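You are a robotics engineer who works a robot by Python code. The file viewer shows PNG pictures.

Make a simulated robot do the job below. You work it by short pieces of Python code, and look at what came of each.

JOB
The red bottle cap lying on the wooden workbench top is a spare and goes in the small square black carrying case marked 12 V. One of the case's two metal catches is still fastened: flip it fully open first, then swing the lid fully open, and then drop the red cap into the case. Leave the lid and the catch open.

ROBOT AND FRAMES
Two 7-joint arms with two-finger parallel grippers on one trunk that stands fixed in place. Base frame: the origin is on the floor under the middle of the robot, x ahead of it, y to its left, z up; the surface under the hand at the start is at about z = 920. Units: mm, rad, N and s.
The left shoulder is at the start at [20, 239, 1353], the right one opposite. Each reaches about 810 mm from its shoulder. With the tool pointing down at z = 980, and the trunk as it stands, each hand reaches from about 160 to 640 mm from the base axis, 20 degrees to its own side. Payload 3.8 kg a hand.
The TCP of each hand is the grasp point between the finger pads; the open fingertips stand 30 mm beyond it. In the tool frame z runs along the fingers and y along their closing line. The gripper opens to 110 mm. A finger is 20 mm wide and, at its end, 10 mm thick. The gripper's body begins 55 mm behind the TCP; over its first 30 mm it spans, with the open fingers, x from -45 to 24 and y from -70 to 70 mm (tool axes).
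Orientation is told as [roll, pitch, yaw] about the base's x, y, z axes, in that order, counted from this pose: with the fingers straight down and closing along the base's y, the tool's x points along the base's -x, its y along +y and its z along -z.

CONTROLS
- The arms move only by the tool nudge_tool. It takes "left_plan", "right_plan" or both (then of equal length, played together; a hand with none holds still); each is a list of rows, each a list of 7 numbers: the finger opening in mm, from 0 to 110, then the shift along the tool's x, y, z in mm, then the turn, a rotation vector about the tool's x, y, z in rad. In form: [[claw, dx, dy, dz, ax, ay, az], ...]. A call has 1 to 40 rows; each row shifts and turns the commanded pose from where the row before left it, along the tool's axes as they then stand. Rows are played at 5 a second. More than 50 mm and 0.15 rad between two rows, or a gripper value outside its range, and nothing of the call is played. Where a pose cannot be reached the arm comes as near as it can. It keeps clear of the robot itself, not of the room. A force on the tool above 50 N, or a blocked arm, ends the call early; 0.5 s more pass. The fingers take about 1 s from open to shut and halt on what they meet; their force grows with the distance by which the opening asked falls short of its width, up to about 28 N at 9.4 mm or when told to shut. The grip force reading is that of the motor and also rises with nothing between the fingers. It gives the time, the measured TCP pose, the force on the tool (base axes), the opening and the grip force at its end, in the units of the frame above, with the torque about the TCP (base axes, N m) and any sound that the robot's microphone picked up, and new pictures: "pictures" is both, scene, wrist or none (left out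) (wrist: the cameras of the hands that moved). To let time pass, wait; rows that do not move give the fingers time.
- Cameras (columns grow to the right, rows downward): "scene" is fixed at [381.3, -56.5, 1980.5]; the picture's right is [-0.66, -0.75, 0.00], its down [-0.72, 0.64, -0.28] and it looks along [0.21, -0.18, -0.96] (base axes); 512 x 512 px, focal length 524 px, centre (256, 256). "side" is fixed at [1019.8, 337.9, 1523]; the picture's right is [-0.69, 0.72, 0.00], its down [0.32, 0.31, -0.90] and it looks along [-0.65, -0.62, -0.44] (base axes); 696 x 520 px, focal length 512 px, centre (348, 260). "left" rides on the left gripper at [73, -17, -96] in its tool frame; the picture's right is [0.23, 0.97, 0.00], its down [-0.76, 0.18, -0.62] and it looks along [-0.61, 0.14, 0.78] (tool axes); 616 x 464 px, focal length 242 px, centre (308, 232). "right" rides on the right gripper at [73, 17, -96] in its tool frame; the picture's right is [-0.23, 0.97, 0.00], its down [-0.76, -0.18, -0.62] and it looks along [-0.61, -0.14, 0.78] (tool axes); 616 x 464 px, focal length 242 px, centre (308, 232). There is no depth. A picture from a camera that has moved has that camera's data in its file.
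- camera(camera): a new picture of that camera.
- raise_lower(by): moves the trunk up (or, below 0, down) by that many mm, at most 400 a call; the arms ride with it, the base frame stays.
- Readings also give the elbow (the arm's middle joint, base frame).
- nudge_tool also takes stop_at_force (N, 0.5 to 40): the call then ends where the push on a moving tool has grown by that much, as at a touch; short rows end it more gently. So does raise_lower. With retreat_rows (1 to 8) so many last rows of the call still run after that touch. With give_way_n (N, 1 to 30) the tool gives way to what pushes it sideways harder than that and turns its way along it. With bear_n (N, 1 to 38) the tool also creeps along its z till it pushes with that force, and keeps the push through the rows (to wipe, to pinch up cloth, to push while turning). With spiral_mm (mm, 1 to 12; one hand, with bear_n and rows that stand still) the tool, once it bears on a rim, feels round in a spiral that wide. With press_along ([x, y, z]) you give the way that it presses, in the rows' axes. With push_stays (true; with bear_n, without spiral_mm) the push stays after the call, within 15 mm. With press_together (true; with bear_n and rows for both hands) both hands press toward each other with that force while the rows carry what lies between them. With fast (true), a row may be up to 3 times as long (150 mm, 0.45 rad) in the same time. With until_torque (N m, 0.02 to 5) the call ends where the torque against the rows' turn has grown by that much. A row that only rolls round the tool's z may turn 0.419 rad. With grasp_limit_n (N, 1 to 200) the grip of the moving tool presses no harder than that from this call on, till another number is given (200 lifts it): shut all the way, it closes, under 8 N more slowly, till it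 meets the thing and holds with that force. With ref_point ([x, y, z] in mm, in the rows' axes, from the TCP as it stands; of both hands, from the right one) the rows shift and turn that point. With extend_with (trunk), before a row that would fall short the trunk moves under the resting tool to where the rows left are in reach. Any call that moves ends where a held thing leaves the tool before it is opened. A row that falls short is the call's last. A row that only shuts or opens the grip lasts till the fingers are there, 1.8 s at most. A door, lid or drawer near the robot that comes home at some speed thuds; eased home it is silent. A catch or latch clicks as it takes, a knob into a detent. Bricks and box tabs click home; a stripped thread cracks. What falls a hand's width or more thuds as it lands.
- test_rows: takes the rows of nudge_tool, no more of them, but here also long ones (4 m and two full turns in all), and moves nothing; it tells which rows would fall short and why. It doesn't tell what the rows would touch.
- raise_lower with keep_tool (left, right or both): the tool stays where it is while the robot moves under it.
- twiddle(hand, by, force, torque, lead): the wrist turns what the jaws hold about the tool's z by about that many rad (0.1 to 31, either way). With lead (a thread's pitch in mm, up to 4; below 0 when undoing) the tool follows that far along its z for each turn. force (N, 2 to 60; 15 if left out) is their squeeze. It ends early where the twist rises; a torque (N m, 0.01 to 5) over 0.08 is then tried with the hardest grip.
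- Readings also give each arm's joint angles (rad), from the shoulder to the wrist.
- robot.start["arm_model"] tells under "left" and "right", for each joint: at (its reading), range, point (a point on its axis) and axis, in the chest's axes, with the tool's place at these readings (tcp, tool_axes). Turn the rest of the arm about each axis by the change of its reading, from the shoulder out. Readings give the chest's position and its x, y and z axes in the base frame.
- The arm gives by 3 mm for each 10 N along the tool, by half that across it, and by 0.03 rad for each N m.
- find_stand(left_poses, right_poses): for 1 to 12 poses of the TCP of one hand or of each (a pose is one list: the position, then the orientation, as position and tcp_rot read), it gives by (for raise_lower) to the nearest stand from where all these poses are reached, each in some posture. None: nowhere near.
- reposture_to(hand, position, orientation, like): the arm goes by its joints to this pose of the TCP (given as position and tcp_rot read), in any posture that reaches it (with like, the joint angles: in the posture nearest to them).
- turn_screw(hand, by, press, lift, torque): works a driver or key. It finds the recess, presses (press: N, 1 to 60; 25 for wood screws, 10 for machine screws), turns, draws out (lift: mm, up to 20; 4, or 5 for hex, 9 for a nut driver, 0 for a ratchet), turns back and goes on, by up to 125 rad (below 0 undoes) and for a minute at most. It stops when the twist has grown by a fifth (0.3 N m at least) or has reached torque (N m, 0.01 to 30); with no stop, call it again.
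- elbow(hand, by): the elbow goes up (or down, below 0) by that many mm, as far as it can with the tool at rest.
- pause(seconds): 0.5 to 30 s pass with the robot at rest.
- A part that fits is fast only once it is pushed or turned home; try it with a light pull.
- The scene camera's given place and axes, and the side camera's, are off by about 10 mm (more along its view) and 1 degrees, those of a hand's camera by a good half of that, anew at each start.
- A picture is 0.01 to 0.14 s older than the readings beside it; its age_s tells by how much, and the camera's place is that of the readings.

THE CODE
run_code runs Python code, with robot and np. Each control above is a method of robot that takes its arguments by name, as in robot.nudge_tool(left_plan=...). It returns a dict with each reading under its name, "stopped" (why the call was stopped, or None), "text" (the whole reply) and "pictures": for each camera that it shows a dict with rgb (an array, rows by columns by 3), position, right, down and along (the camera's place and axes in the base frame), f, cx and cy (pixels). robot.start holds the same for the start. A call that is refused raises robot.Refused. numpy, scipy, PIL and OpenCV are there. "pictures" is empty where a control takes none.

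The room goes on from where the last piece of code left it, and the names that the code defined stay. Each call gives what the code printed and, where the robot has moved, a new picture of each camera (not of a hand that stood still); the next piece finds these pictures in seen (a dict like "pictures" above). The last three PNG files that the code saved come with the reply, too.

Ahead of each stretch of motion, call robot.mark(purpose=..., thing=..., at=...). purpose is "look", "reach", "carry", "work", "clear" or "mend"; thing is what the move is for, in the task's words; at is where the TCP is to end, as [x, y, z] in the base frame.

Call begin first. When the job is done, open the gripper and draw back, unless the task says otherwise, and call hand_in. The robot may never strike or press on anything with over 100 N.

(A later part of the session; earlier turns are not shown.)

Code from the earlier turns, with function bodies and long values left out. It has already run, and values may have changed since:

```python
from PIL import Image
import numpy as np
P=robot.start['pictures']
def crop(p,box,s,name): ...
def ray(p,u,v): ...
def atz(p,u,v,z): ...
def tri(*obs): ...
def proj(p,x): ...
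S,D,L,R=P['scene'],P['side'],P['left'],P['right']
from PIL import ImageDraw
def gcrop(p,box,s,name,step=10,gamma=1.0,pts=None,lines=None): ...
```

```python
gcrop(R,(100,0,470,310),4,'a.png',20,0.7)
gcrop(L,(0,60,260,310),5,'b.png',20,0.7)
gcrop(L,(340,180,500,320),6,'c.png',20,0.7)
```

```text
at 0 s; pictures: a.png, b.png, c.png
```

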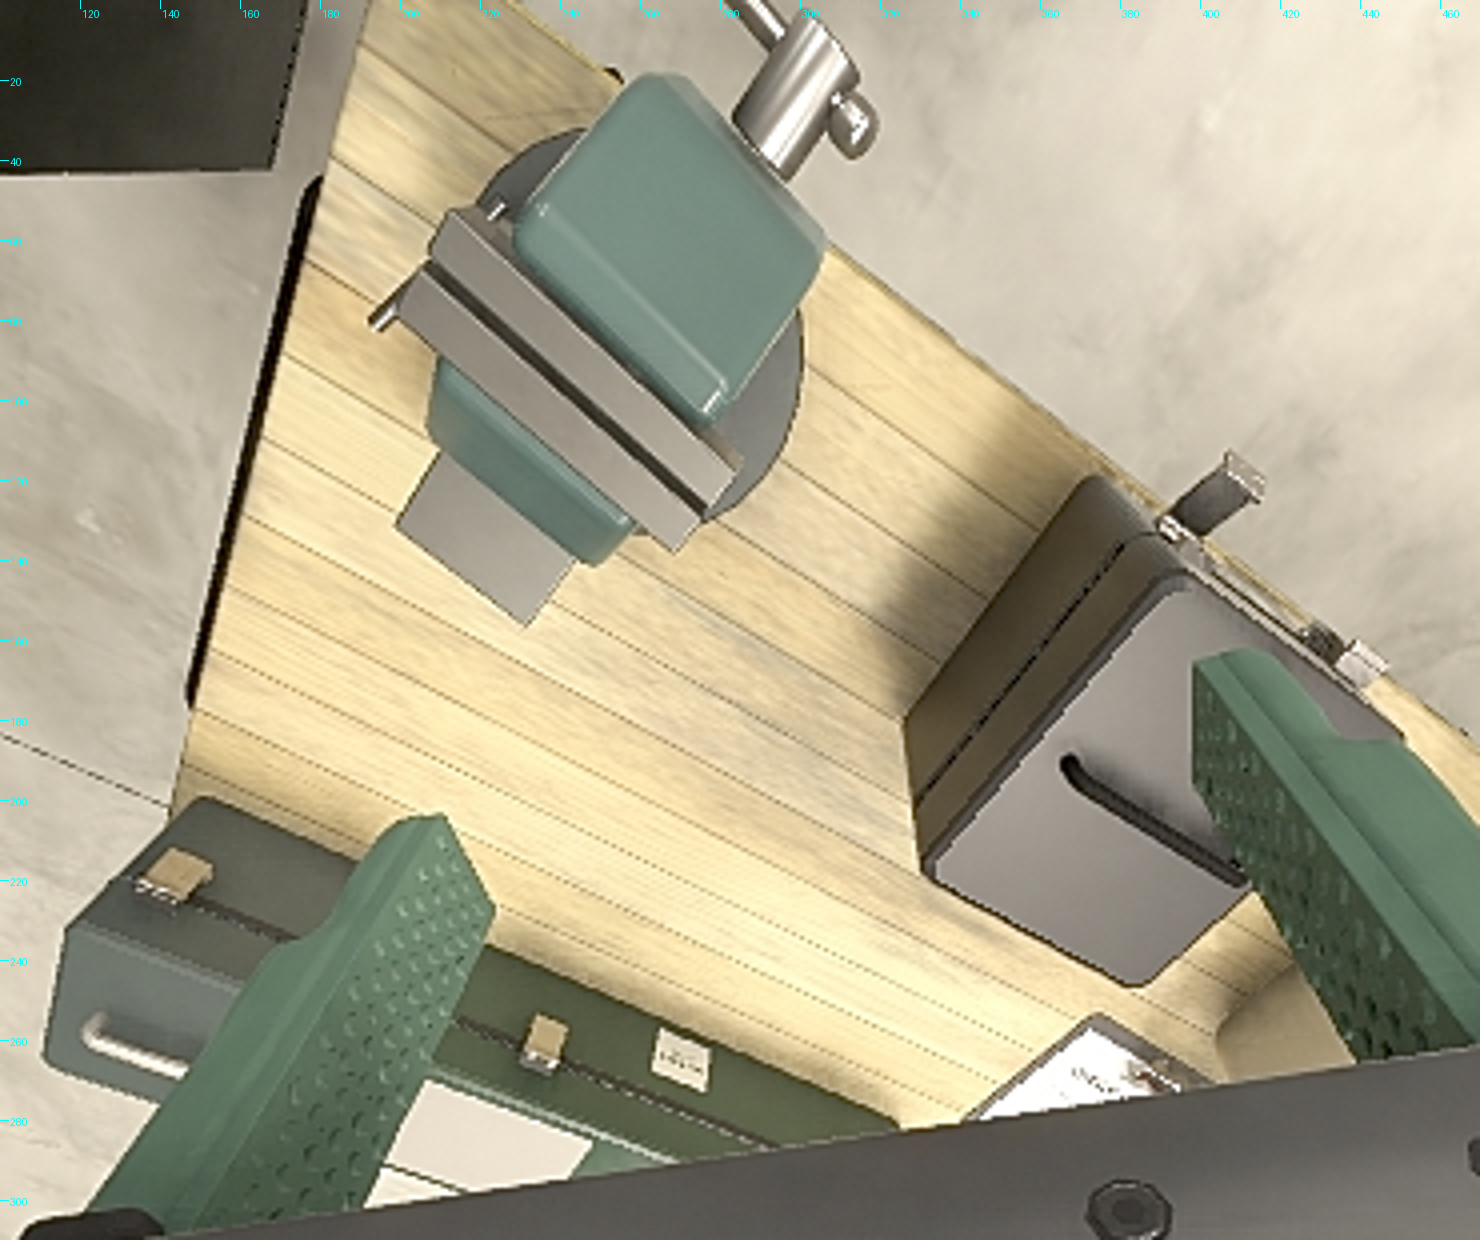

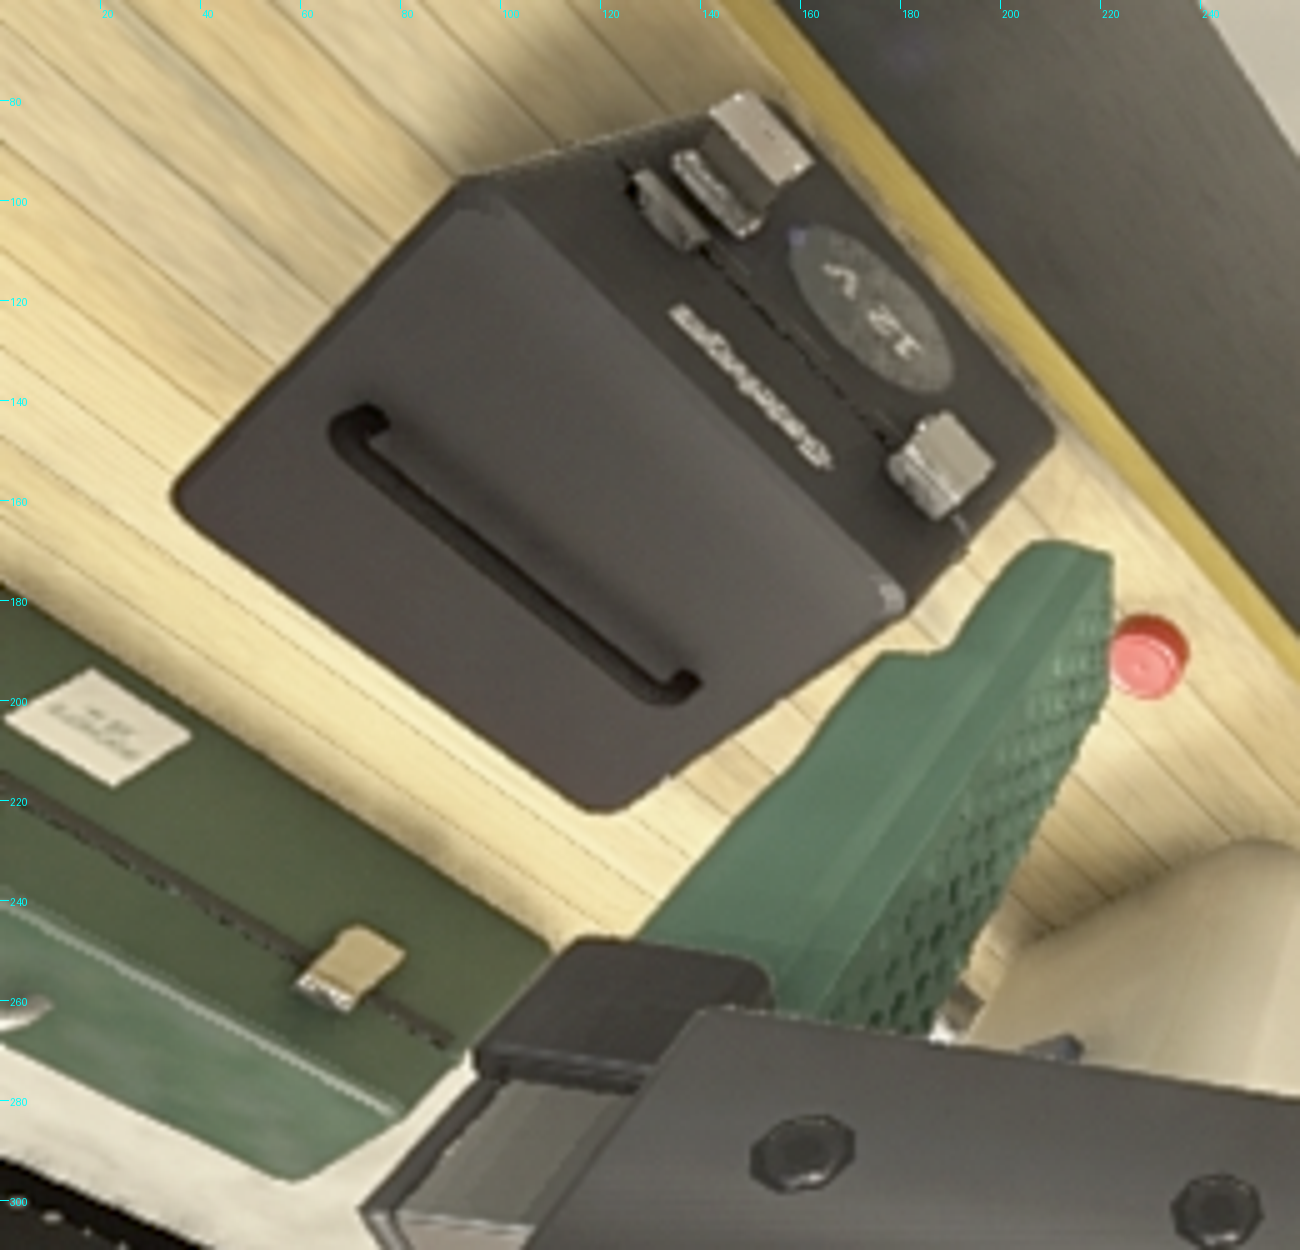

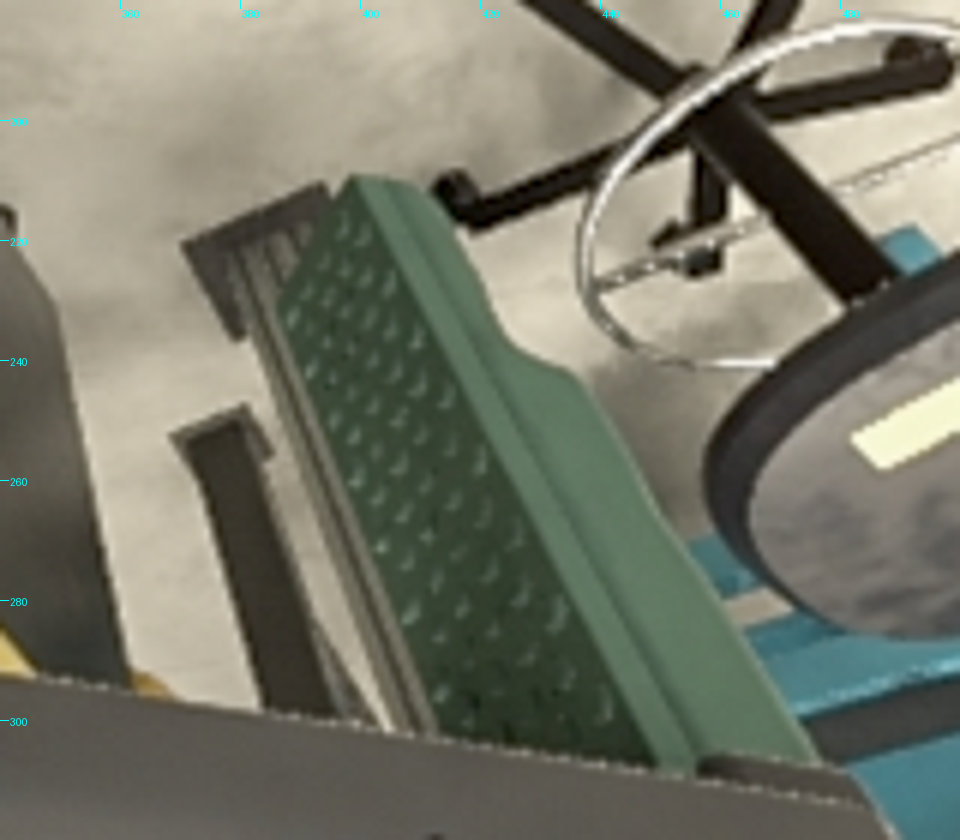

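```python
from scipy.spatial.transform import Rotation as Rot
from scipy.optimize import least_squares
R0=np.diag([-1.,1,-1])
def toolR(rpy): return Rot.from_euler('xyz',rpy).as_matrix()@R0
def pose_of(res,h): return np.array(res[h+'_position'],float),toolR(res[h+'_tcp_rot'])
def cc(box,s): return lambda X,Y:(box[0]+X/s,box[1]+Y/s)
Da,Db,Sc,Ra,La,Lb=cc((270,0),4),cc((0,200),4),cc((190,0),4),cc((100,0),4),cc((0,60),5),cc((340,180),6)
IM={'S':('scene',S),'D':('side',D),'L':('left',L),'R':('right',R)}
OBS={
'lTL':{'S':Sc(405,307),'D':Db(236,578),'R':Ra(708,1092),'L':La(113,787)},
'lTR':{'S':Sc(490,311),'D':Db(285,523),'R':Ra(652,1070),'L':La(4,718)},
'lBR':{'S':Sc(485,360),'D':Db(308,605),'R':Ra(657,1027),'L':La(93,668)},
'lBL':{'S':Sc(402,356),'D':Db(262,661),'R':Ra(711,1050),'L':La(191,735)},
'wFL':{'S':Sc(557,207),'D':Db(245,358),'R':Ra(592,1140)},
'wFR':{'S':Sc(791,217),'D':Db(356,240),'R':Ra(428,1079)},
'wBR':{'S':Sc(787,54),'D':Db(160,243)},
'wBL':{'S':Sc(560,44),'D':Db(25,360)},
'vBL':{'S':Sc(870,953),'D':Db(1152,139),'R':Ra(674,552)},
'vBR':{'S':Sc(1141,1012),'D':Db(1207,56),'R':Ra(395,308)},
'vFR':{'S':Sc(1133,1098),'D':Db(1277,58),'R':Ra(450,209)},
'vFL':{'D':Db(1231,143),'R':Ra(742,466)},
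'aBL':{'S':Sc(921,818),'D':Db(1004,203),'R':Ra(526,627)},
'aBR':{'D':Db(1043,151),'R':Ra(396,524)},
'ball':{'S':Sc(842,1327),'D':Db(1452,292),'R':Ra(853,127)},
'ball2':{'S':Sc(1222,1446),'D':Db(1491,258)},
'postR':{'S':Sc(410,962),'R':Ra(1072,765),'L':La(372,420)},
'postL':{'S':Sc(163,952),'D':Db(1112,487),'L':La(685,680)},
'openT':{'S':Sc(383,1279),'D':Db(1453,473),'R':Ra(1245,477),'L':La(760,138)},
'shutT':{'S':Sc(162,1187),'D':Db(1388,568),'R':Ra(1362,662),'L':La(922,480)},
'cap':{'S':(150+133/6,170+655/6),'D':(200+557/5,260+988/5),'L':La(1143,665)},
}
pl,Rl=pose_of(robot.start,'left'); pr,Rr=pose_of(robot.start,'right')
# (image, hand pose, sx, y, uv)
TIPS=[('R',(pr,Rr),1,-55,Ra(443,814)),('R',(pr,Rr),-1,-55,Ra(496,911)),('R',(pr,Rr),1,55,Ra(1194,662)),('R',(pr,Rr),-1,55,Ra(1193,783)),
('L',(pl,Rl),1,-55,La(1112,555)),('L',(pl,Rl),-1,-55,La(1110,690)),('L',(pl,Rl),1,55,Lb(352,176)),('L',(pl,Rl),-1,55,Lb(277,303)),
('D',(pr,Rr),-1,-55,Da(99,387)),('D',(pr,Rr),1,-55,Da(131,380)),('D',(pr,Rr),-1,55,Da(268,414)),
('D',(pl,Rl),-1,-55,Da(884,646)),('D',(pl,Rl),1,-55,Da(912,638)),('D',(pl,Rl),-1,55,Da(1229,714))]
CAMS=['scene','side','left','right']
def fix(p,c):
    M=np.array([p['right'],p['down'],p['along']],float).T
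    q=dict(p); q['position']=np.array(p['position'],float)+M@c[:3]
    M2=M@Rot.from_rotvec(c[3:6]).as_matrix()
    q['right'],q['down'],q['along']=M2.T
    return q
def BA(verbose=True):
    global CAL,PTS
    names=list(OBS)
    x0=np.concatenate([np.zeros(24),[10.]]+[tri(*[(IM[k][1],*uv) for k,uv in OBS[n].items()])[0] for n in names])
    def f(x,show=False):
        cal={c:x[6*i:6*i+6] for i,c in enumerate(CAMS)}
        Q={k:fix(p,cal[c]) for k,(c,p) in IM.items()}
        r=[]
        for c in CAMS:
            s=1 if c in('scene','side') else 0.55
            r+=list(cal[c][:3]/(np.array([7,7,14])*s))+list(cal[c][3:]/(0.012*s))
        r.append((x[24]-10)/1)
        for i,n in enumerate(names):
            for k,uv in OBS[n].items():
                e=proj(Q[k],x[25+3*i:28+3*i])-uv; r+=list(e/0.5)
                if show and np.abs(e).max()>0.9: print(n,k,e.round(1))
        for k,(p,Rm),sx,y,uv in TIPS:
            e=proj(Q[k],p+Rm@np.array([sx*x[24],y,30]))-uv; r+=list(e/0.8)
            if show and np.abs(e).max()>0.9: print('tip',k,sx,y,e.round(1))
        return np.array(r)
    s=least_squares(f,x0,loss='soft_l1',x_scale='jac'); f(s.x,verbose)
    CAL={c:s.x[6*i:6*i+6] for i,c in enumerate(CAMS)}
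    PTS={n:s.x[25+3*i:28+3*i] for i,n in enumerate(names)}
    if verbose:
        for c in CAMS: print(c,CAL[c][:3].round(1),np.degrees(CAL[c][3:]).round(2))
        print('hw',s.x[24])
        for n in names: print(n,PTS[n].round(1))
BA()
```

```text
ball D [-1.4  0.1]
shutT S [0.1 2.1]
tip D 1 -55 [ 0.6 -1. ]
scene [-11.9   4.1  -2.3] [-0.87 -0.15  0.74]
side [-1.7  1.8  4.5] [-0.21 -0.37  0.18]
left [-2.7 -2.1 -6.9] [-0.26  0.05 -0.44]
right [1.8 1.1 1.6] [ 0.27  0.57 -0.28]
hw 9.331646350872898
lTL [ 838.4 -549.   985.7]
lTR [ 806.3 -582.3  983.6]
lBR [ 806.2 -584.3  936.1]
lBL [ 838.  -550.2  939.5]
wFL [ 796.1 -611.5 1055.2]
wFR [ 712.1 -694.4 1056.5]
wBR [ 782.3 -763.7 1056.9]
wBL [ 866.5 -680.6 1056.5]
vBL [ 412.6 -420.2 1099.3]
vBR [ 313.7 -489.  1097.6]
vFR [ 291.6 -456.8 1099.2]
vFL [ 388.3 -385.  1099.5]
aBL [ 444.6 -510.9 1044.7]
aBR [ 388.7 -548.6 1045.4]
ball [ 298.4 -320.3 1002.6]
ball2 [ 122.7 -441.6  915.8]
postR [ 547.8 -269.7 1091.8]
postL [ 624.4 -193.  1092. ]
openT [ 456.2 -173.5 1027.5]
shutT [ 548.8 -122.7 1050.1]
cap [677.1 -70.  942.9]
at 0 s; pictures: none, as the robot has not moved
```

```python
def FX(k): return fix(IM[k][1],CAL[IM[k][0]])
Sf,Df,Lf,Rf=FX('S'),FX('D'),FX('L'),FX('R')
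C0=np.array([586.1,-231.3,0]); yaw=np.radians(-45.0)
def setframe(c,y):
    global C0,eb,er,ez,MC
    C0=np.array([c[0],c[1],0.]); eb=np.array([np.cos(y),np.sin(y),0]); ez=np.array([0,0,1.]); er=np.cross(eb,ez); MC=np.array([eb,er,ez]).T
setframe(C0,yaw)
def W(b,r,z): return C0+eb*b+er*r+ez*z
def CF(x): return (MC.T@(np.array(x,float)-C0)).round(1)
print(eb,er)
for n in PTS: print(n,CF(PTS[n]))
def boxl(b0,b1,r0,r1,z0,z1):
    L_=[]
    for z in (z0,z1):
        L_+=[(W(b0,r0,z),W(b1,r0,z)),(W(b1,r0,z),W(b1,r1,z)),(W(b1,r1,z),W(b0,r1,z)),(W(b0,r1,z),W(b0,r0,z))]
    for b in(b0,b1):
        for r in(r0,r1): L_.append((W(b,r,z0),W(b,r,z1)))
    return L_
ln=boxl(-91,91,-75,75,920,1040)+boxl(-91,91,-75,75,1040,1091)
gcrop(Df,(200,265,380,430),7,'a.png',10,0.6,lines=ln)
gcrop(Lf,(20,60,230,240),6,'b.png',10,0.6,lines=ln)
gcrop(Sf,(200,180,320,330),8,'c.png',10,0.6,lines=ln)
def atr(p,u,v,r):
    o,d=ray(p,u,v); t=(r-(o-C0)@er)/(d@er); return CF(o+t*d)
def atb(p,u,v,b):
    o,d=ray(p,u,v); t=(b-(o-C0)@eb)/(d@eb); return CF(o+t*d)
Dz=cc((325,290),14)
print('closed catch, left side r=-62')
for n,xy in dict(topout=(380,795),topin=(228,795),plate_out_bot=(335,1085),plate_out_top=(335,810),piv=(245,1075),keeper_bot=(240,865),keeper_top=(240,820)).items(): print(n,atr(Df,*Dz(*xy),-62))
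print('open catch, r=40')
for n,xy in dict(lip=(575,490),hook=(505,385),junc=(535,455),root=(275,590),base=(240,545),basetop=(285,530),keeper=(282,322),keeperbot=(270,355)).items(): print(n,atr(Df,*Dz(*xy),40))
print('hinge',atr(Df,*Db(864,630),-60))
```

```text
[ 0.70710678 -0.70710678  0.        ] [-0.70710678 -0.70710678  0.        ]
lTL [403.   46.2 985.7]
lTR [403.9  92.5 983.6]
lBR [405.2  94.  936.1]
lBL [403.6  47.3 939.5]
wFL [ 417.3  120.3 1055.2]
wFR [ 416.5  238.3 1056.5]
wBR [ 515.2  237.8 1056.9]
wBL [ 515.9  119.5 1056.5]
vBL [  10.9  256.2 1099.3]
vBR [ -10.4  374.8 1097.6]
vFR [ -48.8  367.7 1099.2]
vFL [ -31.2  248.6 1099.5]
aBL [  97.7  297.8 1044.7]
aBR [  84.8  363.9 1045.4]
ball [-140.5  266.4 1002.6]
ball2 [-179.   476.4  915.8]
postR [   0.    54.3 1091.8]
postL [  -0.   -54.2 1092. ]
openT [-132.7   51.  1027.5]
shutT [-103.1  -50.4 1050.1]
cap [ -49.7 -178.4  942.9]
closed catch, left side r=-62
topout [-111.1  -62.  1049.3]
topin [ -94.4  -62.  1049.7]
plate_out_bot [-106.   -62.  1009.7]
plate_out_top [-106.1  -62.  1047.4]
piv [ -95.9  -62.  1011.3]
keeper_bot [ -95.6  -62.  1040.2]
keeper_top [ -95.7  -62.  1046.3]
open catch, r=40
lip [-138.1   40.  1020.6]
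hook [-129.3   40.  1036.2]
junc [-133.1   40.  1025.9]
root [-100.7   40.  1006.4]
base [ -96.4   40.  1013.2]
basetop [-102.    40.  1015.4]
keeper [-101.9   40.  1045.9]
keeperbot [-100.4   40.  1041.1]
hinge [  99.6  -60.  1031.9]
at 0 s; pictures: a.png, b.png, c.png
```

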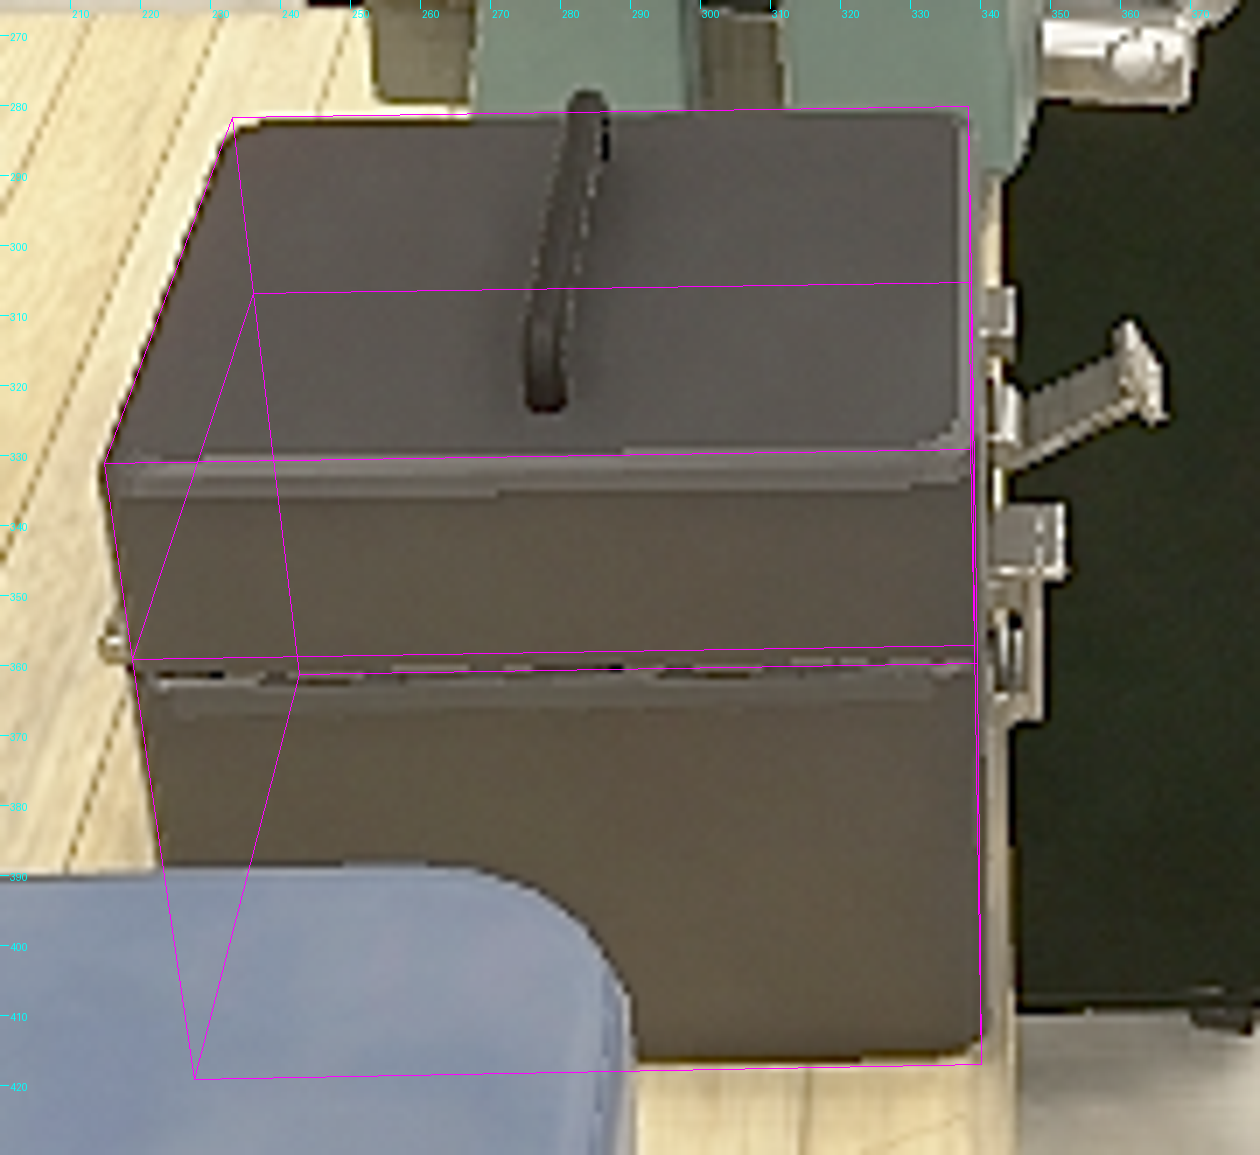

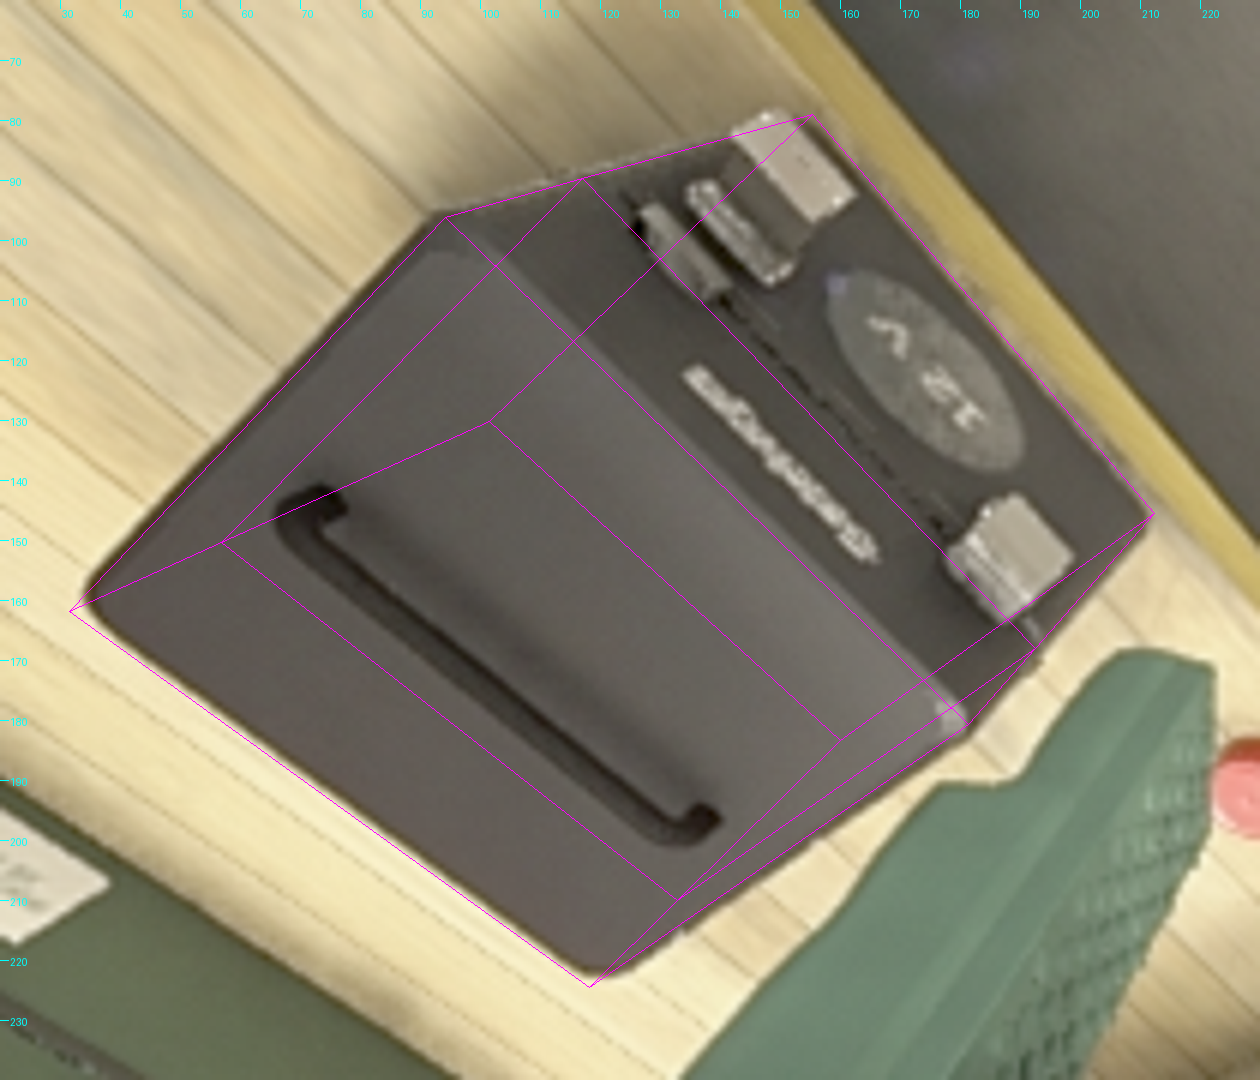

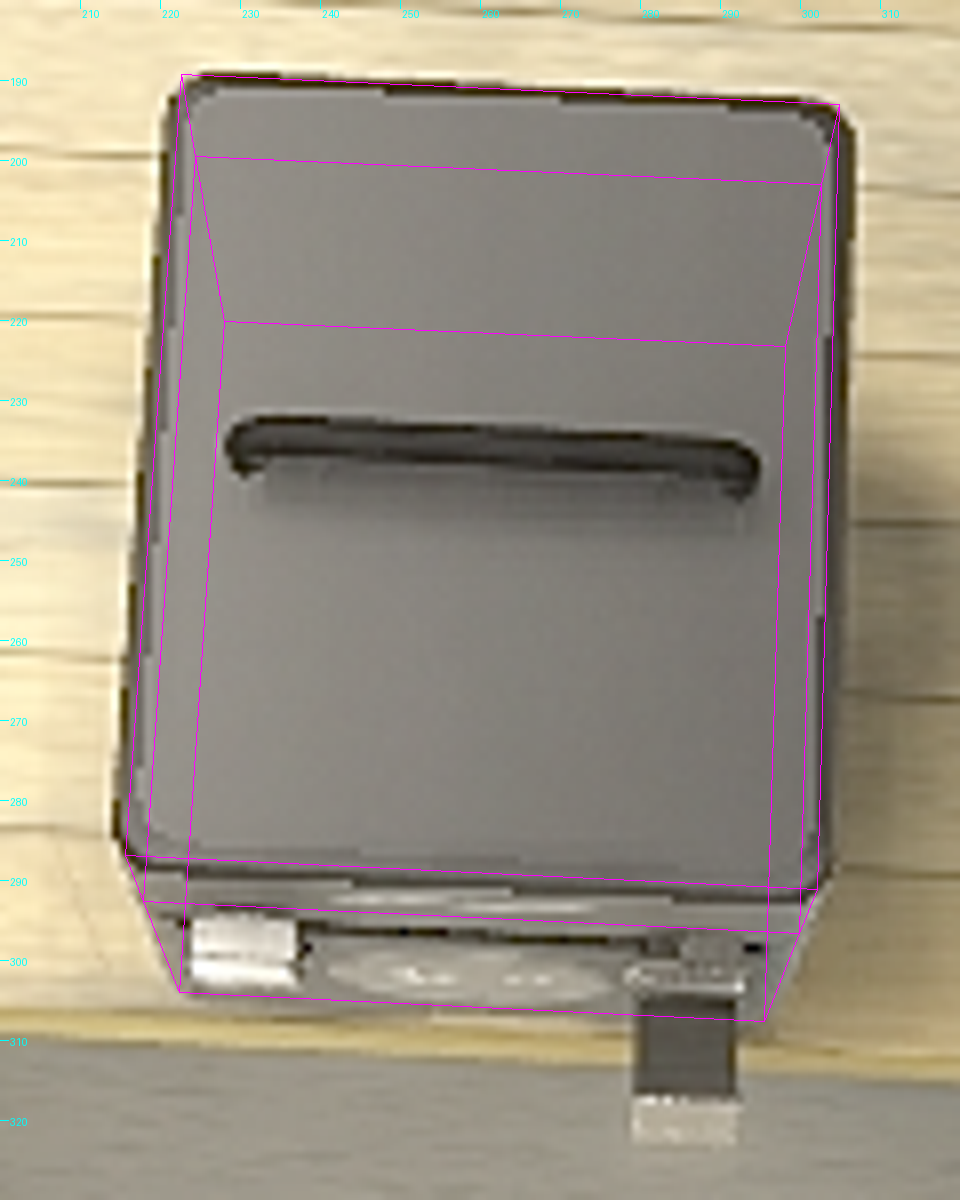

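```python
AM=robot.start['arm_model']
def FK(h,q,chest):
    m=AM[h]; Rm=np.eye(3); t=np.zeros(3); pts=[]
    for i in range(7):
        p=np.array(m['point'][i]); a=np.array(m['axis'][i]); a=a/np.linalg.norm(a)
        pts.append(Rm@p+t+chest)
        Ri=Rot.from_rotvec(a*(q[i]-m['at'][i])).as_matrix()
        t=Rm@(p-Ri@p)+t; Rm=Rm@Ri
    return Rm@np.array(m['tcp'])+t+chest, Rm@np.array(m['tool_axes']).T, np.array(pts)
def IK(h,p,Rt,q0,chest):
    lo,hi=np.array(AM[h]['range']).T
    def f(q):
        a,b,_=FK(h,q,chest)
        return np.concatenate([a-p,200*Rot.from_matrix(b@Rt.T).as_rotvec(),2*(q-q0)])
    s=least_squares(f,np.clip(q0,lo+0.021,hi-0.021),bounds=(lo+0.02,hi-0.02))
    return s.x,np.linalg.norm(s.fun[:3]),np.linalg.norm(s.fun[3:6])/200
for h in('left','right'):
    q=np.array(AM[h]['at']); best=0
    for e in np.linspace(0.035,0.6,20):
        q[3]=e; _,_,pt=FK(h,q,np.zeros(3)); best=max(best,np.linalg.norm(pt[5]-pt[1]))
    print(h,'max wrist reach',best)
def Rtilt(t,psi=0):
    # tool leaning by t from straight down, pointing toward the case's back (turned by psi toward its left); camera on the low side
    d=np.cos(psi)*eb-np.sin(psi)*er
    z=np.sin(t)*d-np.cos(t)*ez; x=-np.cos(t)*d-np.sin(t)*ez
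    return np.array([x,np.cross(z,x),z]).T
HB,HZ=96.,1039.
def Rlid(th): return Rot.from_rotvec(er*(-th)*np.sign(np.cross(er,-eb)@ez)*-1).as_matrix()
print((Rlid(1.0)@(-eb))@ez)
def LW(th,bp,r,u): return W(HB,0,HZ)+Rlid(th)@(eb*bp+er*r+ez*u)
def Rcage(th,psi,pitch,sg):
    return Rlid(th)@Rtilt(np.pi/2-pitch,psi)@Rot.from_rotvec([0,0,sg*np.pi/2]).as_matrix()
def interp(p0,R0_,p1,R1,n,ease=True):
    rv=Rot.from_matrix(R0_.T@R1).as_rotvec(); out=[]
    for i in range(1,n+1):
        s=i/n
        if ease: s=0.5*s+0.5*(0.5-0.5*np.cos(np.pi*s))
        out.append((p0+(p1-p0)*s,R0_@Rot.from_rotvec(rv*s).as_matrix()))
    return out
def sim(h,poses,q,chest,every=1):
    for i,(p,Rm) in enumerate(poses):
        q,e,ea=IK(h,p,Rm,q,chest)
        if i%every==0 or i==len(poses)-1:
            pt=FK(h,q,chest)[2]
            print(i,q.round(2),'err',round(e,1),round(ea,3),'elbow',CF(pt[3]),'wrist',CF(pt[5]),'reach',round(np.linalg.norm(pt[5]-pt[1])))
    return q
rad=np.radians
chest=np.array([0.5,-0.7,1353.1-150])
for sg in(1,-1):
    print('sg',sg,'camera dir',(MC.T@Rcage(0,rad(35),rad(10),sg)[:,0]).round(2))
    p0=pr-[0,0,150]
    p1=LW(0,-220,75,38); R1=Rcage(0,rad(35),rad(10),sg)
    q=sim('right',interp(p0,Rr,p1,R1,16),np.array(robot.start['right_joint angles']),chest,5)
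    ps=[(LW(rad(t),-168,66,26),Rcage(rad(t),rad(min(85,35+max(0,t-10)*0.7)),0,sg)) for t in range(10,116,5)]
    sim('right',ps,q,chest,3)
```

```text
left max wrist reach 622.7697956289521
right max wrist reach 622.8298484501496
0.8414709848078965
sg 1 camera dir [-0.57 -0.82 -0.  ]
0 [-0.3   2.24  0.6   1.78 -0.9   1.57 -2.56] err 0.0 0.0 elbow [-161.6  516.9 1399. ] wrist [ -64.7  236.1 1434. ] reach 437
5 [-0.19  2.04  0.49  2.15 -1.21  1.02 -1.86] err 0.0 0.0 elbow [-155.7  564.3 1354.3] wrist [-114.3  268.1 1355.5] reach 347
10 [-0.77  2.04  0.74  2.49 -2.59  1.01 -0.21] err 10.5 0.029 elbow [-105.6  510.2 1306.2] wrist [-200.5  240.9 1217.3] reach 255
15 [-1.13  2.55  0.81  2.45 -2.84  1.74  0.67] err 8.0 0.094 elbow [ -94.3  336.7 1303.8] wrist [-278.7  173.8 1133.8] reach 268
0 [-0.96  2.55  0.64  2.32 -2.84  1.51  0.82] err 8.3 0.11 elbow [-106.2  353.  1341.4] wrist [-224.6  160.9 1145.1] reach 303
3 [-1.13  2.07  1.04  2.3  -2.84  1.07  0.42] err 1.8 0.021 elbow [ -85.   480.  1264.5] wrist [-165.4  200.3 1195.3] reach 308
6 [-1.02  1.94  1.04  2.14 -2.5   0.61  0.26] err 0.0 0.0 elbow [ -97.9  521.2 1264.3] wrist [ -97.4  223.5 1235.2] reach 350
9 [-0.94  1.93  0.96  1.9  -1.64  0.27 -0.37] err 0.0 0.0 elbow [-102.   528.1 1270.3] wrist [ -22.6  240.2 1253.6] reach 410
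12 [-1.13  1.95  1.13  1.62 -0.37  0.36 -1.45] err 0.0 0.0 elbow [ -93.3  514.5 1252.9] wrist [  48.3  251.1 1246. ] reach 471
15 [-1.13  2.06  0.97  1.34  0.31  0.59 -1.79] err 0.0 0.0 elbow [ -85.2  482.5 1261.8] wrist [ 105.8  255.3 1225.1] reach 523
18 [-1.13  2.23  0.75  1.04  0.58  0.85 -1.64] err 0.0 0.0 elbow [ -79.5  433.3 1274.5] wrist [ 153.6  255.3 1216.2] reach 568
21 [-1.13  2.55  0.04  0.79  1.33  1.19 -1.53] err 8.9 0.04 elbow [ -86.8  352.9 1290. ] wrist [ 182.3  258.1 1200.1] reach 595
sg -1 camera dir [ 0.57  0.82 -0.  ]
0 [-0.31  2.27  0.61  1.79 -0.94  1.6  -2.63] err 0.0 0.0 elbow [-163.5  508.7 1405.6] wrist [ -73.8  224.8 1434. ] reach 434
5 [-0.35  2.38  0.63  2.16 -1.39  1.3  -2.51] err 0.0 0.0 elbow [-170.5  479.3 1425.4] wrist [-174.7  188.2 1357.1] reach 345
10 [-0.72  2.55  0.71  2.46 -2.29  1.46 -2.19] err 0.0 0.0 elbow [-135.7  380.8 1396.5] wrist [-261.4  178.1 1216. ] reach 264
15 [-1.13  2.55  0.81  2.45 -2.84  1.74 -2.47] err 8.0 0.094 elbow [ -94.3  336.7 1303.8] wrist [-278.7  173.8 1133.8] reach 268
0 [-0.96  2.55  0.64  2.32 -2.84  1.51 -2.32] err 8.3 0.11 elbow [-106.2  353.  1341.4] wrist [-224.6  160.9 1145.1] reach 303
3 [-1.13  2.07  1.04  2.3  -2.84  1.06 -2.72] err 1.8 0.021 elbow [ -85.1  480.  1264.5] wrist [-165.3  200.3 1195.3] reach 308
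6 [-1.02  1.94  1.04  2.14 -2.5   0.61 -2.88] err 0.0 0.0 elbow [ -97.9  521.2 1264.3] wrist [ -97.4  223.5 1235.2] reach 350
9 [-0.57  2.13  0.42  1.9  -2.09 -0.01 -2.88] err 0.0 0.0 elbow [-120.4  508.7 1341.9] wrist [ -22.6  240.2 1253.6] reach 410
12 [-0.62  2.29  0.24  1.62 -2.14 -0.52 -2.49] err 0.0 0.0 elbow [-119.7  469.2 1362.8] wrist [  48.3  251.1 1245.9] reach 471
15 [-0.81  2.32  0.28  1.34 -2.1  -0.81 -2.21] err 0.0 0.0 elbow [-101.7  438.6 1338.2] wrist [ 105.8  255.3 1225.1] reach 523
18 [-0.99  2.41  0.27  1.04 -2.08 -1.01 -1.83] err 0.0 0.0 elbow [ -90.1  398.3 1314.2] wrist [ 153.6  255.3 1216.2] reach 568
21 [-1.13  2.55  0.04  0.79 -1.81 -1.19 -1.53] err 8.9 0.04 elbow [ -86.8  352.9 1290. ] wrist [ 182.3  258.1 1200.2] reach 595
at 0 s; pictures: none, as the robot has not moved
```

```python
def tcp_from_lowtip(tip,Rm,w,sg):
    # tip = middle of the lower finger's pad at its end
    up=Rm[:,1]*np.sign(Rm[2,1]) if abs(Rm[2,1])>0.2 else None
    return tip-30*Rm[:,2]+up*w/2
for dz in (0,-100):
  chest=np.array([0.5,-0.7,1353.1+dz])
  for sg in(1,-1):
    print('dz',dz,'sg',sg)
    p0=pr+[0,0,dz]
    R1=Rcage(0,rad(62),rad(22),sg); p1=tcp_from_lowtip(W(-103.7,43,1036),R1,76,sg)
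    q=sim('right',interp(p0,Rr,p1-50*R1[:,2],R1,16)+[(p1,R1)],np.array(robot.start['right_joint angles']),chest,5)
    ps=[(LW(rad(t),-168,72,26),Rcage(rad(t),rad(min(85,62+max(0,t-10)*0.5)),rad(max(0,22-(t-10))),sg)) for t in range(10,116,5)]
    sim('right',ps,q,chest,4)
chest=np.array([0.5,-0.7,1353.1])
Rg=Rtilt(rad(30)); pg=W(-106,-51,1038)-30*Rg[:,2]
q=sim('left',interp(pl,Rl,pg-60*Rg[:,2],Rg,12)+[(pg,Rg)],np.array(robot.start['left_joint angles']),chest,4)
PIV=W(-97.5,-51,1013)
ps=[(PIV+Rlid(-rad(a))@(pg-PIV),Rlid(-rad(a))@Rg) for a in range(0,91,10)]
q=sim('left',ps,q,chest,3)
print(robot.test_rows.__doc__)
```

```text
dz 0 sg 1
0 [-0.31  2.24  0.6   1.78 -0.9   1.58 -2.57] err 0.0 0.0 elbow [-160.1  515.9 1547.8] wrist [ -62.7  234.9 1579.5] reach 436
5 [-0.31  2.01  0.48  2.11 -1.12  1.04 -2.07] err 0.0 0.0 elbow [-142.4  557.6 1488.7] wrist [ -89.   263.8 1471.1] reach 357
10 [-0.92  1.84  0.64  2.41 -2.51  0.6  -0.67] err 0.0 0.0 elbow [-109.4  553.4 1397.4] wrist [-155.4  274.4 1299.9] reach 278
15 [-1.13  2.21  0.67  2.36 -2.84  0.87  0.18] err 33.9 0.329 elbow [ -79.4  441.7 1420.1] wrist [-193.4  217.6 1258.1] reach 291
16 [-1.13  2.55  0.59  2.19 -2.84  0.94  0.48] err 31.2 0.346 elbow [ -91.7  340.  1448.1] wrist [-197.8  159.6 1234.4] reach 337
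0 [-1.13  2.18  0.63  2.11 -2.84  0.52  0.23] err 27.2 0.244 elbow [ -79.8  450.6 1416.2] wrist [-114.6  209.2 1243. ] reach 359
4 [-1.13  1.93  0.75  2.03 -2.84  0.14  0.25] err 35.7 0.3 elbow [ -94.8  523.5 1389.4] wrist [ -59.1  254.5 1263.7] reach 378
8 [-1.1   2.18  0.38  1.78 -1.59 -0.71 -0.58] err 0.0 0.0 elbow [ -81.1  458.6 1416.6] wrist [  -9.1  260.1 1204.7] reach 438
12 [-1.1   2.28  0.3   1.51 -1.78 -0.86  0.13] err 0.0 0.0 elbow [ -79.9  429.4 1427.2] wrist [  57.3  261.3 1221.4] reach 492
16 [-1.13  2.53  0.    1.25 -1.61 -1.14  0.68] err 8.6 0.037 elbow [ -85.2  359.6 1438.3] wrist [ 111.3  263.5 1234.4] reach 538
20 [-1.13  2.51  0.    1.17 -1.66 -1.04  1.11] err 41.3 0.17 elbow [ -84.3  363.9 1437.1] wrist [ 129.2  270.5 1249.7] reach 550
21 [-1.13  2.51  0.    1.16 -1.66 -1.01  1.21] err 50.6 0.205 elbow [ -84.1  365.  1436.9] wrist [ 131.   272.1 1250.9] reach 551
dz 0 sg -1
0 [-0.31  2.25  0.61  1.8  -0.94  1.58 -2.64] err 0.0 0.0 elbow [-161.7  512.2 1551.7] wrist [ -73.   227.9 1579.5] reach 431
5 [-0.38  2.21  0.59  2.26 -1.5   1.2  -2.63] err 0.0 0.0 elbow [-148.   511.1 1535.1] wrist [-161.8  219.8 1468.7] reach 319
10 [-0.91  2.23  0.55  2.49 -2.76  1.11 -2.44] err 6.8 0.013 elbow [ -92.9  450.7 1462.8] wrist [-214.4  234.9 1295.1] reach 255
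15 [-1.13  2.21  0.67  2.36 -2.84  0.87 -2.96] err 33.9 0.329 elbow [ -79.4  441.6 1420.1] wrist [-193.4  217.5 1258.1] reach 291
16 [-1.13  2.55  0.59  2.19 -2.84  0.94 -2.66] err 31.2 0.346 elbow [ -91.7  340.  1448.1] wrist [-197.7  159.6 1234.4] reach 337
0 [-1.13  2.18  0.63  2.11 -2.84  0.52 -2.91] err 27.2 0.244 elbow [ -79.8  450.6 1416.2] wrist [-114.5  209.2 1243. ] reach 359
4 [-1.13  1.93  0.75  2.03 -2.84  0.14 -2.89] err 35.7 0.3 elbow [ -94.8  523.5 1389.4] wrist [ -59.   254.5 1263.7] reach 378
8 [-1.13  1.99  0.67  1.74 -2.38 -0.38 -2.98] err 21.4 0.191 elbow [ -89.1  505.7 1395.5] wrist [  16.2  265.7 1251.5] reach 445
12 [-1.13  2.22  0.41  1.51 -1.88 -0.79 -2.98] err 0.2 0.002 elbow [ -78.7  444.3 1415. ] wrist [  57.7  261.3 1221.7] reach 492
16 [-1.13  2.53  0.    1.25 -1.61 -1.14 -2.46] err 8.6 0.037 elbow [ -85.2  359.6 1438.3] wrist [ 111.3  263.5 1234.4] reach 538
20 [-1.13  2.51  0.    1.17 -1.66 -1.04 -2.03] err 41.3 0.17 elbow [ -84.3  363.9 1437.1] wrist [ 129.2  270.5 1249.7] reach 550
21 [-1.13  2.51  0.    1.16 -1.66 -1.01 -1.93] err 50.6 0.206 elbow [ -84.1  365.  1436.9] wrist [ 131.   272.2 1250.9] reach 551
dz -100 sg 1
0 [-0.31  2.24  0.6   1.77 -0.89  1.58 -2.57] err 0.0 0.0 elbow [-160.8  515.3 1449. ] wrist [ -62.7  234.9 1483.1] reach 438
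5 [-0.26  2.04  0.52  2.06 -1.04  1.11 -2.09] err 0.0 0.0 elbow [-148.9  556.8 1400.9] wrist [ -89.   263.8 1405.3] reach 369
10 [-0.53  1.87  0.51  2.43 -2.11  0.63 -0.86] err 0.0 0.0 elbow [-124.5  565.5 1334.5] wrist [-155.4  274.4 1273.2] reach 273
15 [-1.13  2.    0.89  2.49 -2.84  0.92  0.02] err 13.5 0.13 elbow [ -89.1  502.9 1301.4] wrist [-203.6  243.  1207.5] reach 255
16 [-1.13  2.19  0.84  2.33 -2.84  0.88  0.14] err 15.0 0.158 elbow [ -80.4  446.7 1321.8] wrist [-185.3  196.8 1195.3] reach 301
0 [-1.13  2.01  0.83  2.23 -2.84  0.61  0.11] err 4.9 0.049 elbow [ -88.2  499.9 1301.4] wrist [-129.7  225.1 1191.1] reach 326
4 [-1.13  1.85  0.94  2.12 -2.84  0.23  0.27] err 12.5 0.123 elbow [-102.8  543.3 1284.7] wrist [ -74.1  254.3 1213.3] reach 356
8 [-0.97  1.95  0.67  1.88 -1.92 -0.3  -0.28] err 0.0 0.0 elbow [ -98.7  525.1 1310.7] wrist [  -9.2  260.1 1204.7] reach 414
12 [-0.86  2.14  0.43  1.6  -2.09 -0.61  0.43] err 0.0 0.0 elbow [ -95.7  482.4 1352.4] wrist [  57.3  261.3 1221.4] reach 475
16 [-0.98  2.3   0.35  1.26 -2.11 -0.87  0.96] err 0.0 0.0 elbow [ -87.4  430.9 1353.5] wrist [ 122.   261.3 1223.6] reach 537
20 [-1.13  2.54  0.    0.93 -1.74 -1.19  1.38] err 9.6 0.042 elbow [ -86.1  355.9 1339.2] wrist [ 168.1  264.  1211.1] reach 581
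21 [-1.13  2.53  0.    0.93 -1.74 -1.16  1.46] err 18.3 0.08 elbow [ -85.7  357.3 1338.9] wrist [ 168.2  266.2 1209.7] reach 581
dz -100 sg -1
0 [-0.31  2.26  0.61  1.8  -0.94  1.59 -2.64] err 0.0 0.0 elbow [-162.5  511.7 1452.9] wrist [ -73.   227.9 1483.1] reach 433
5 [-0.33  2.22  0.63  2.21 -1.41  1.25 -2.7 ] err 0.0 0.0 elbow [-156.5  516.1 1443.3] wrist [-161.8  219.8 1402.8] reach 333
10 [-0.64  2.19  0.61  2.49 -2.39  1.04 -2.66] err 10.1 0.033 elbow [-116.9  485.4 1400.2] wrist [-210.1  230.9 1273.7] reach 255
15 [-1.04  2.1   0.79  2.49 -2.84  0.98 -2.98] err 13.9 0.151 elbow [ -87.1  477.8 1326.4] wrist [-212.5  232.5 1209.8] reach 255
16 [-1.13  2.2   0.84  2.33 -2.84  0.9  -2.98] err 14.5 0.16 elbow [ -80.2  442.1 1323.4] wrist [-187.8  194.4 1194.8] reach 301
0 [-1.1   2.03  0.8   2.23 -2.84  0.63 -2.98] err 4.9 0.061 elbow [ -87.4  493.3 1308.3] wrist [-131.7  221.1 1192.5] reach 327
4 [-1.13  1.85  0.94  2.12 -2.84  0.23 -2.87] err 12.5 0.123 elbow [-102.8  543.3 1284.7] wrist [ -74.1  254.3 1213.3] reach 356
8 [-1.13  1.88  0.91  1.86 -2.4  -0.21 -2.98] err 3.1 0.032 elbow [ -99.2  534.6 1288.2] wrist [  -4.2  261.6 1211.7] reach 418
12 [-1.    2.03  0.69  1.6  -2.37 -0.5  -2.55] err 0.0 0.0 elbow [ -91.9  501.4 1318.9] wrist [  57.3  261.3 1221.3] reach 475
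16 [-1.06  2.19  0.58  1.26 -2.34 -0.77 -2.08] err 0.0 0.0 elbow [ -82.9  451.7 1329.5] wrist [ 122.   261.3 1223.6] reach 537
20 [-1.13  2.54  0.    0.93 -1.74 -1.19 -1.76] err 9.6 0.043 elbow [ -86.1  355.9 1339.2] wrist [ 168.1  264.  1211.1] reach 581
21 [-1.13  2.53  0.    0.93 -1.74 -1.16 -1.68] err 18.3 0.08 elbow [ -85.7  357.3 1338.9] wrist [ 168.2  266.2 1209.7] reach 581
0 [ 1.85  0.38 -1.34  1.62 -1.3   1.87 -1.88] err 0.0 0.0 elbow [-589.1 -207.2 1446.3] wrist [-331.7  -91.4 1545.2] reach 472
4 [ 1.7   0.32 -1.43  1.66 -1.58  1.6  -2.1 ] err 0.0 0.0 elbow [-562.7 -204.1 1399.4] wrist [-301.9  -68.5 1454.5] reach 462
8 [ 1.52  0.22 -1.55  1.56 -1.88  1.24 -2.38] err 0.0 0.0 elbow [-533.2 -187.1 1338. ] wrist [-265.6  -53.6 1339.1] reach 482
12 [ 1.34  0.04 -1.64  1.21 -2.01  0.95 -2.64] err 0.0 0.0 elbow [-496.7 -141.5 1278.2] wrist [-216.   -51.1 1228.5] reach 544
0 [ 1.34  0.04 -1.64  1.21 -2.01  0.95 -2.64] err 0.0 0.0 elbow [-496.7 -141.5 1278.2] wrist [-216.   -51.1 1228.5] reach 544
3 [ 0.94  0.26 -1.4   1.53 -2.84  0.64 -2.34] err 0.0 0.0 elbow [-586.5 -155.6 1169.5] wrist [-307.9  -51.1 1140.4] reach 489
6 [ 0.45  0.14 -0.92  1.3  -2.84 -0.08 -2.98] err 2.9 0.046 elbow [-637.4  -57.3 1070. ] wrist [-342.7  -61.3 1018.9] reach 529
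9 [ 0.64 -0.27 -0.94  0.19 -2.83 -1.24 -2.98] err 5.2 0.024 elbow [-517.6    6.8 1118.3] wrist [-318.7  -49.2  902.1] reach 623
None
at 0 s; pictures: none, as the robot has not moved
```

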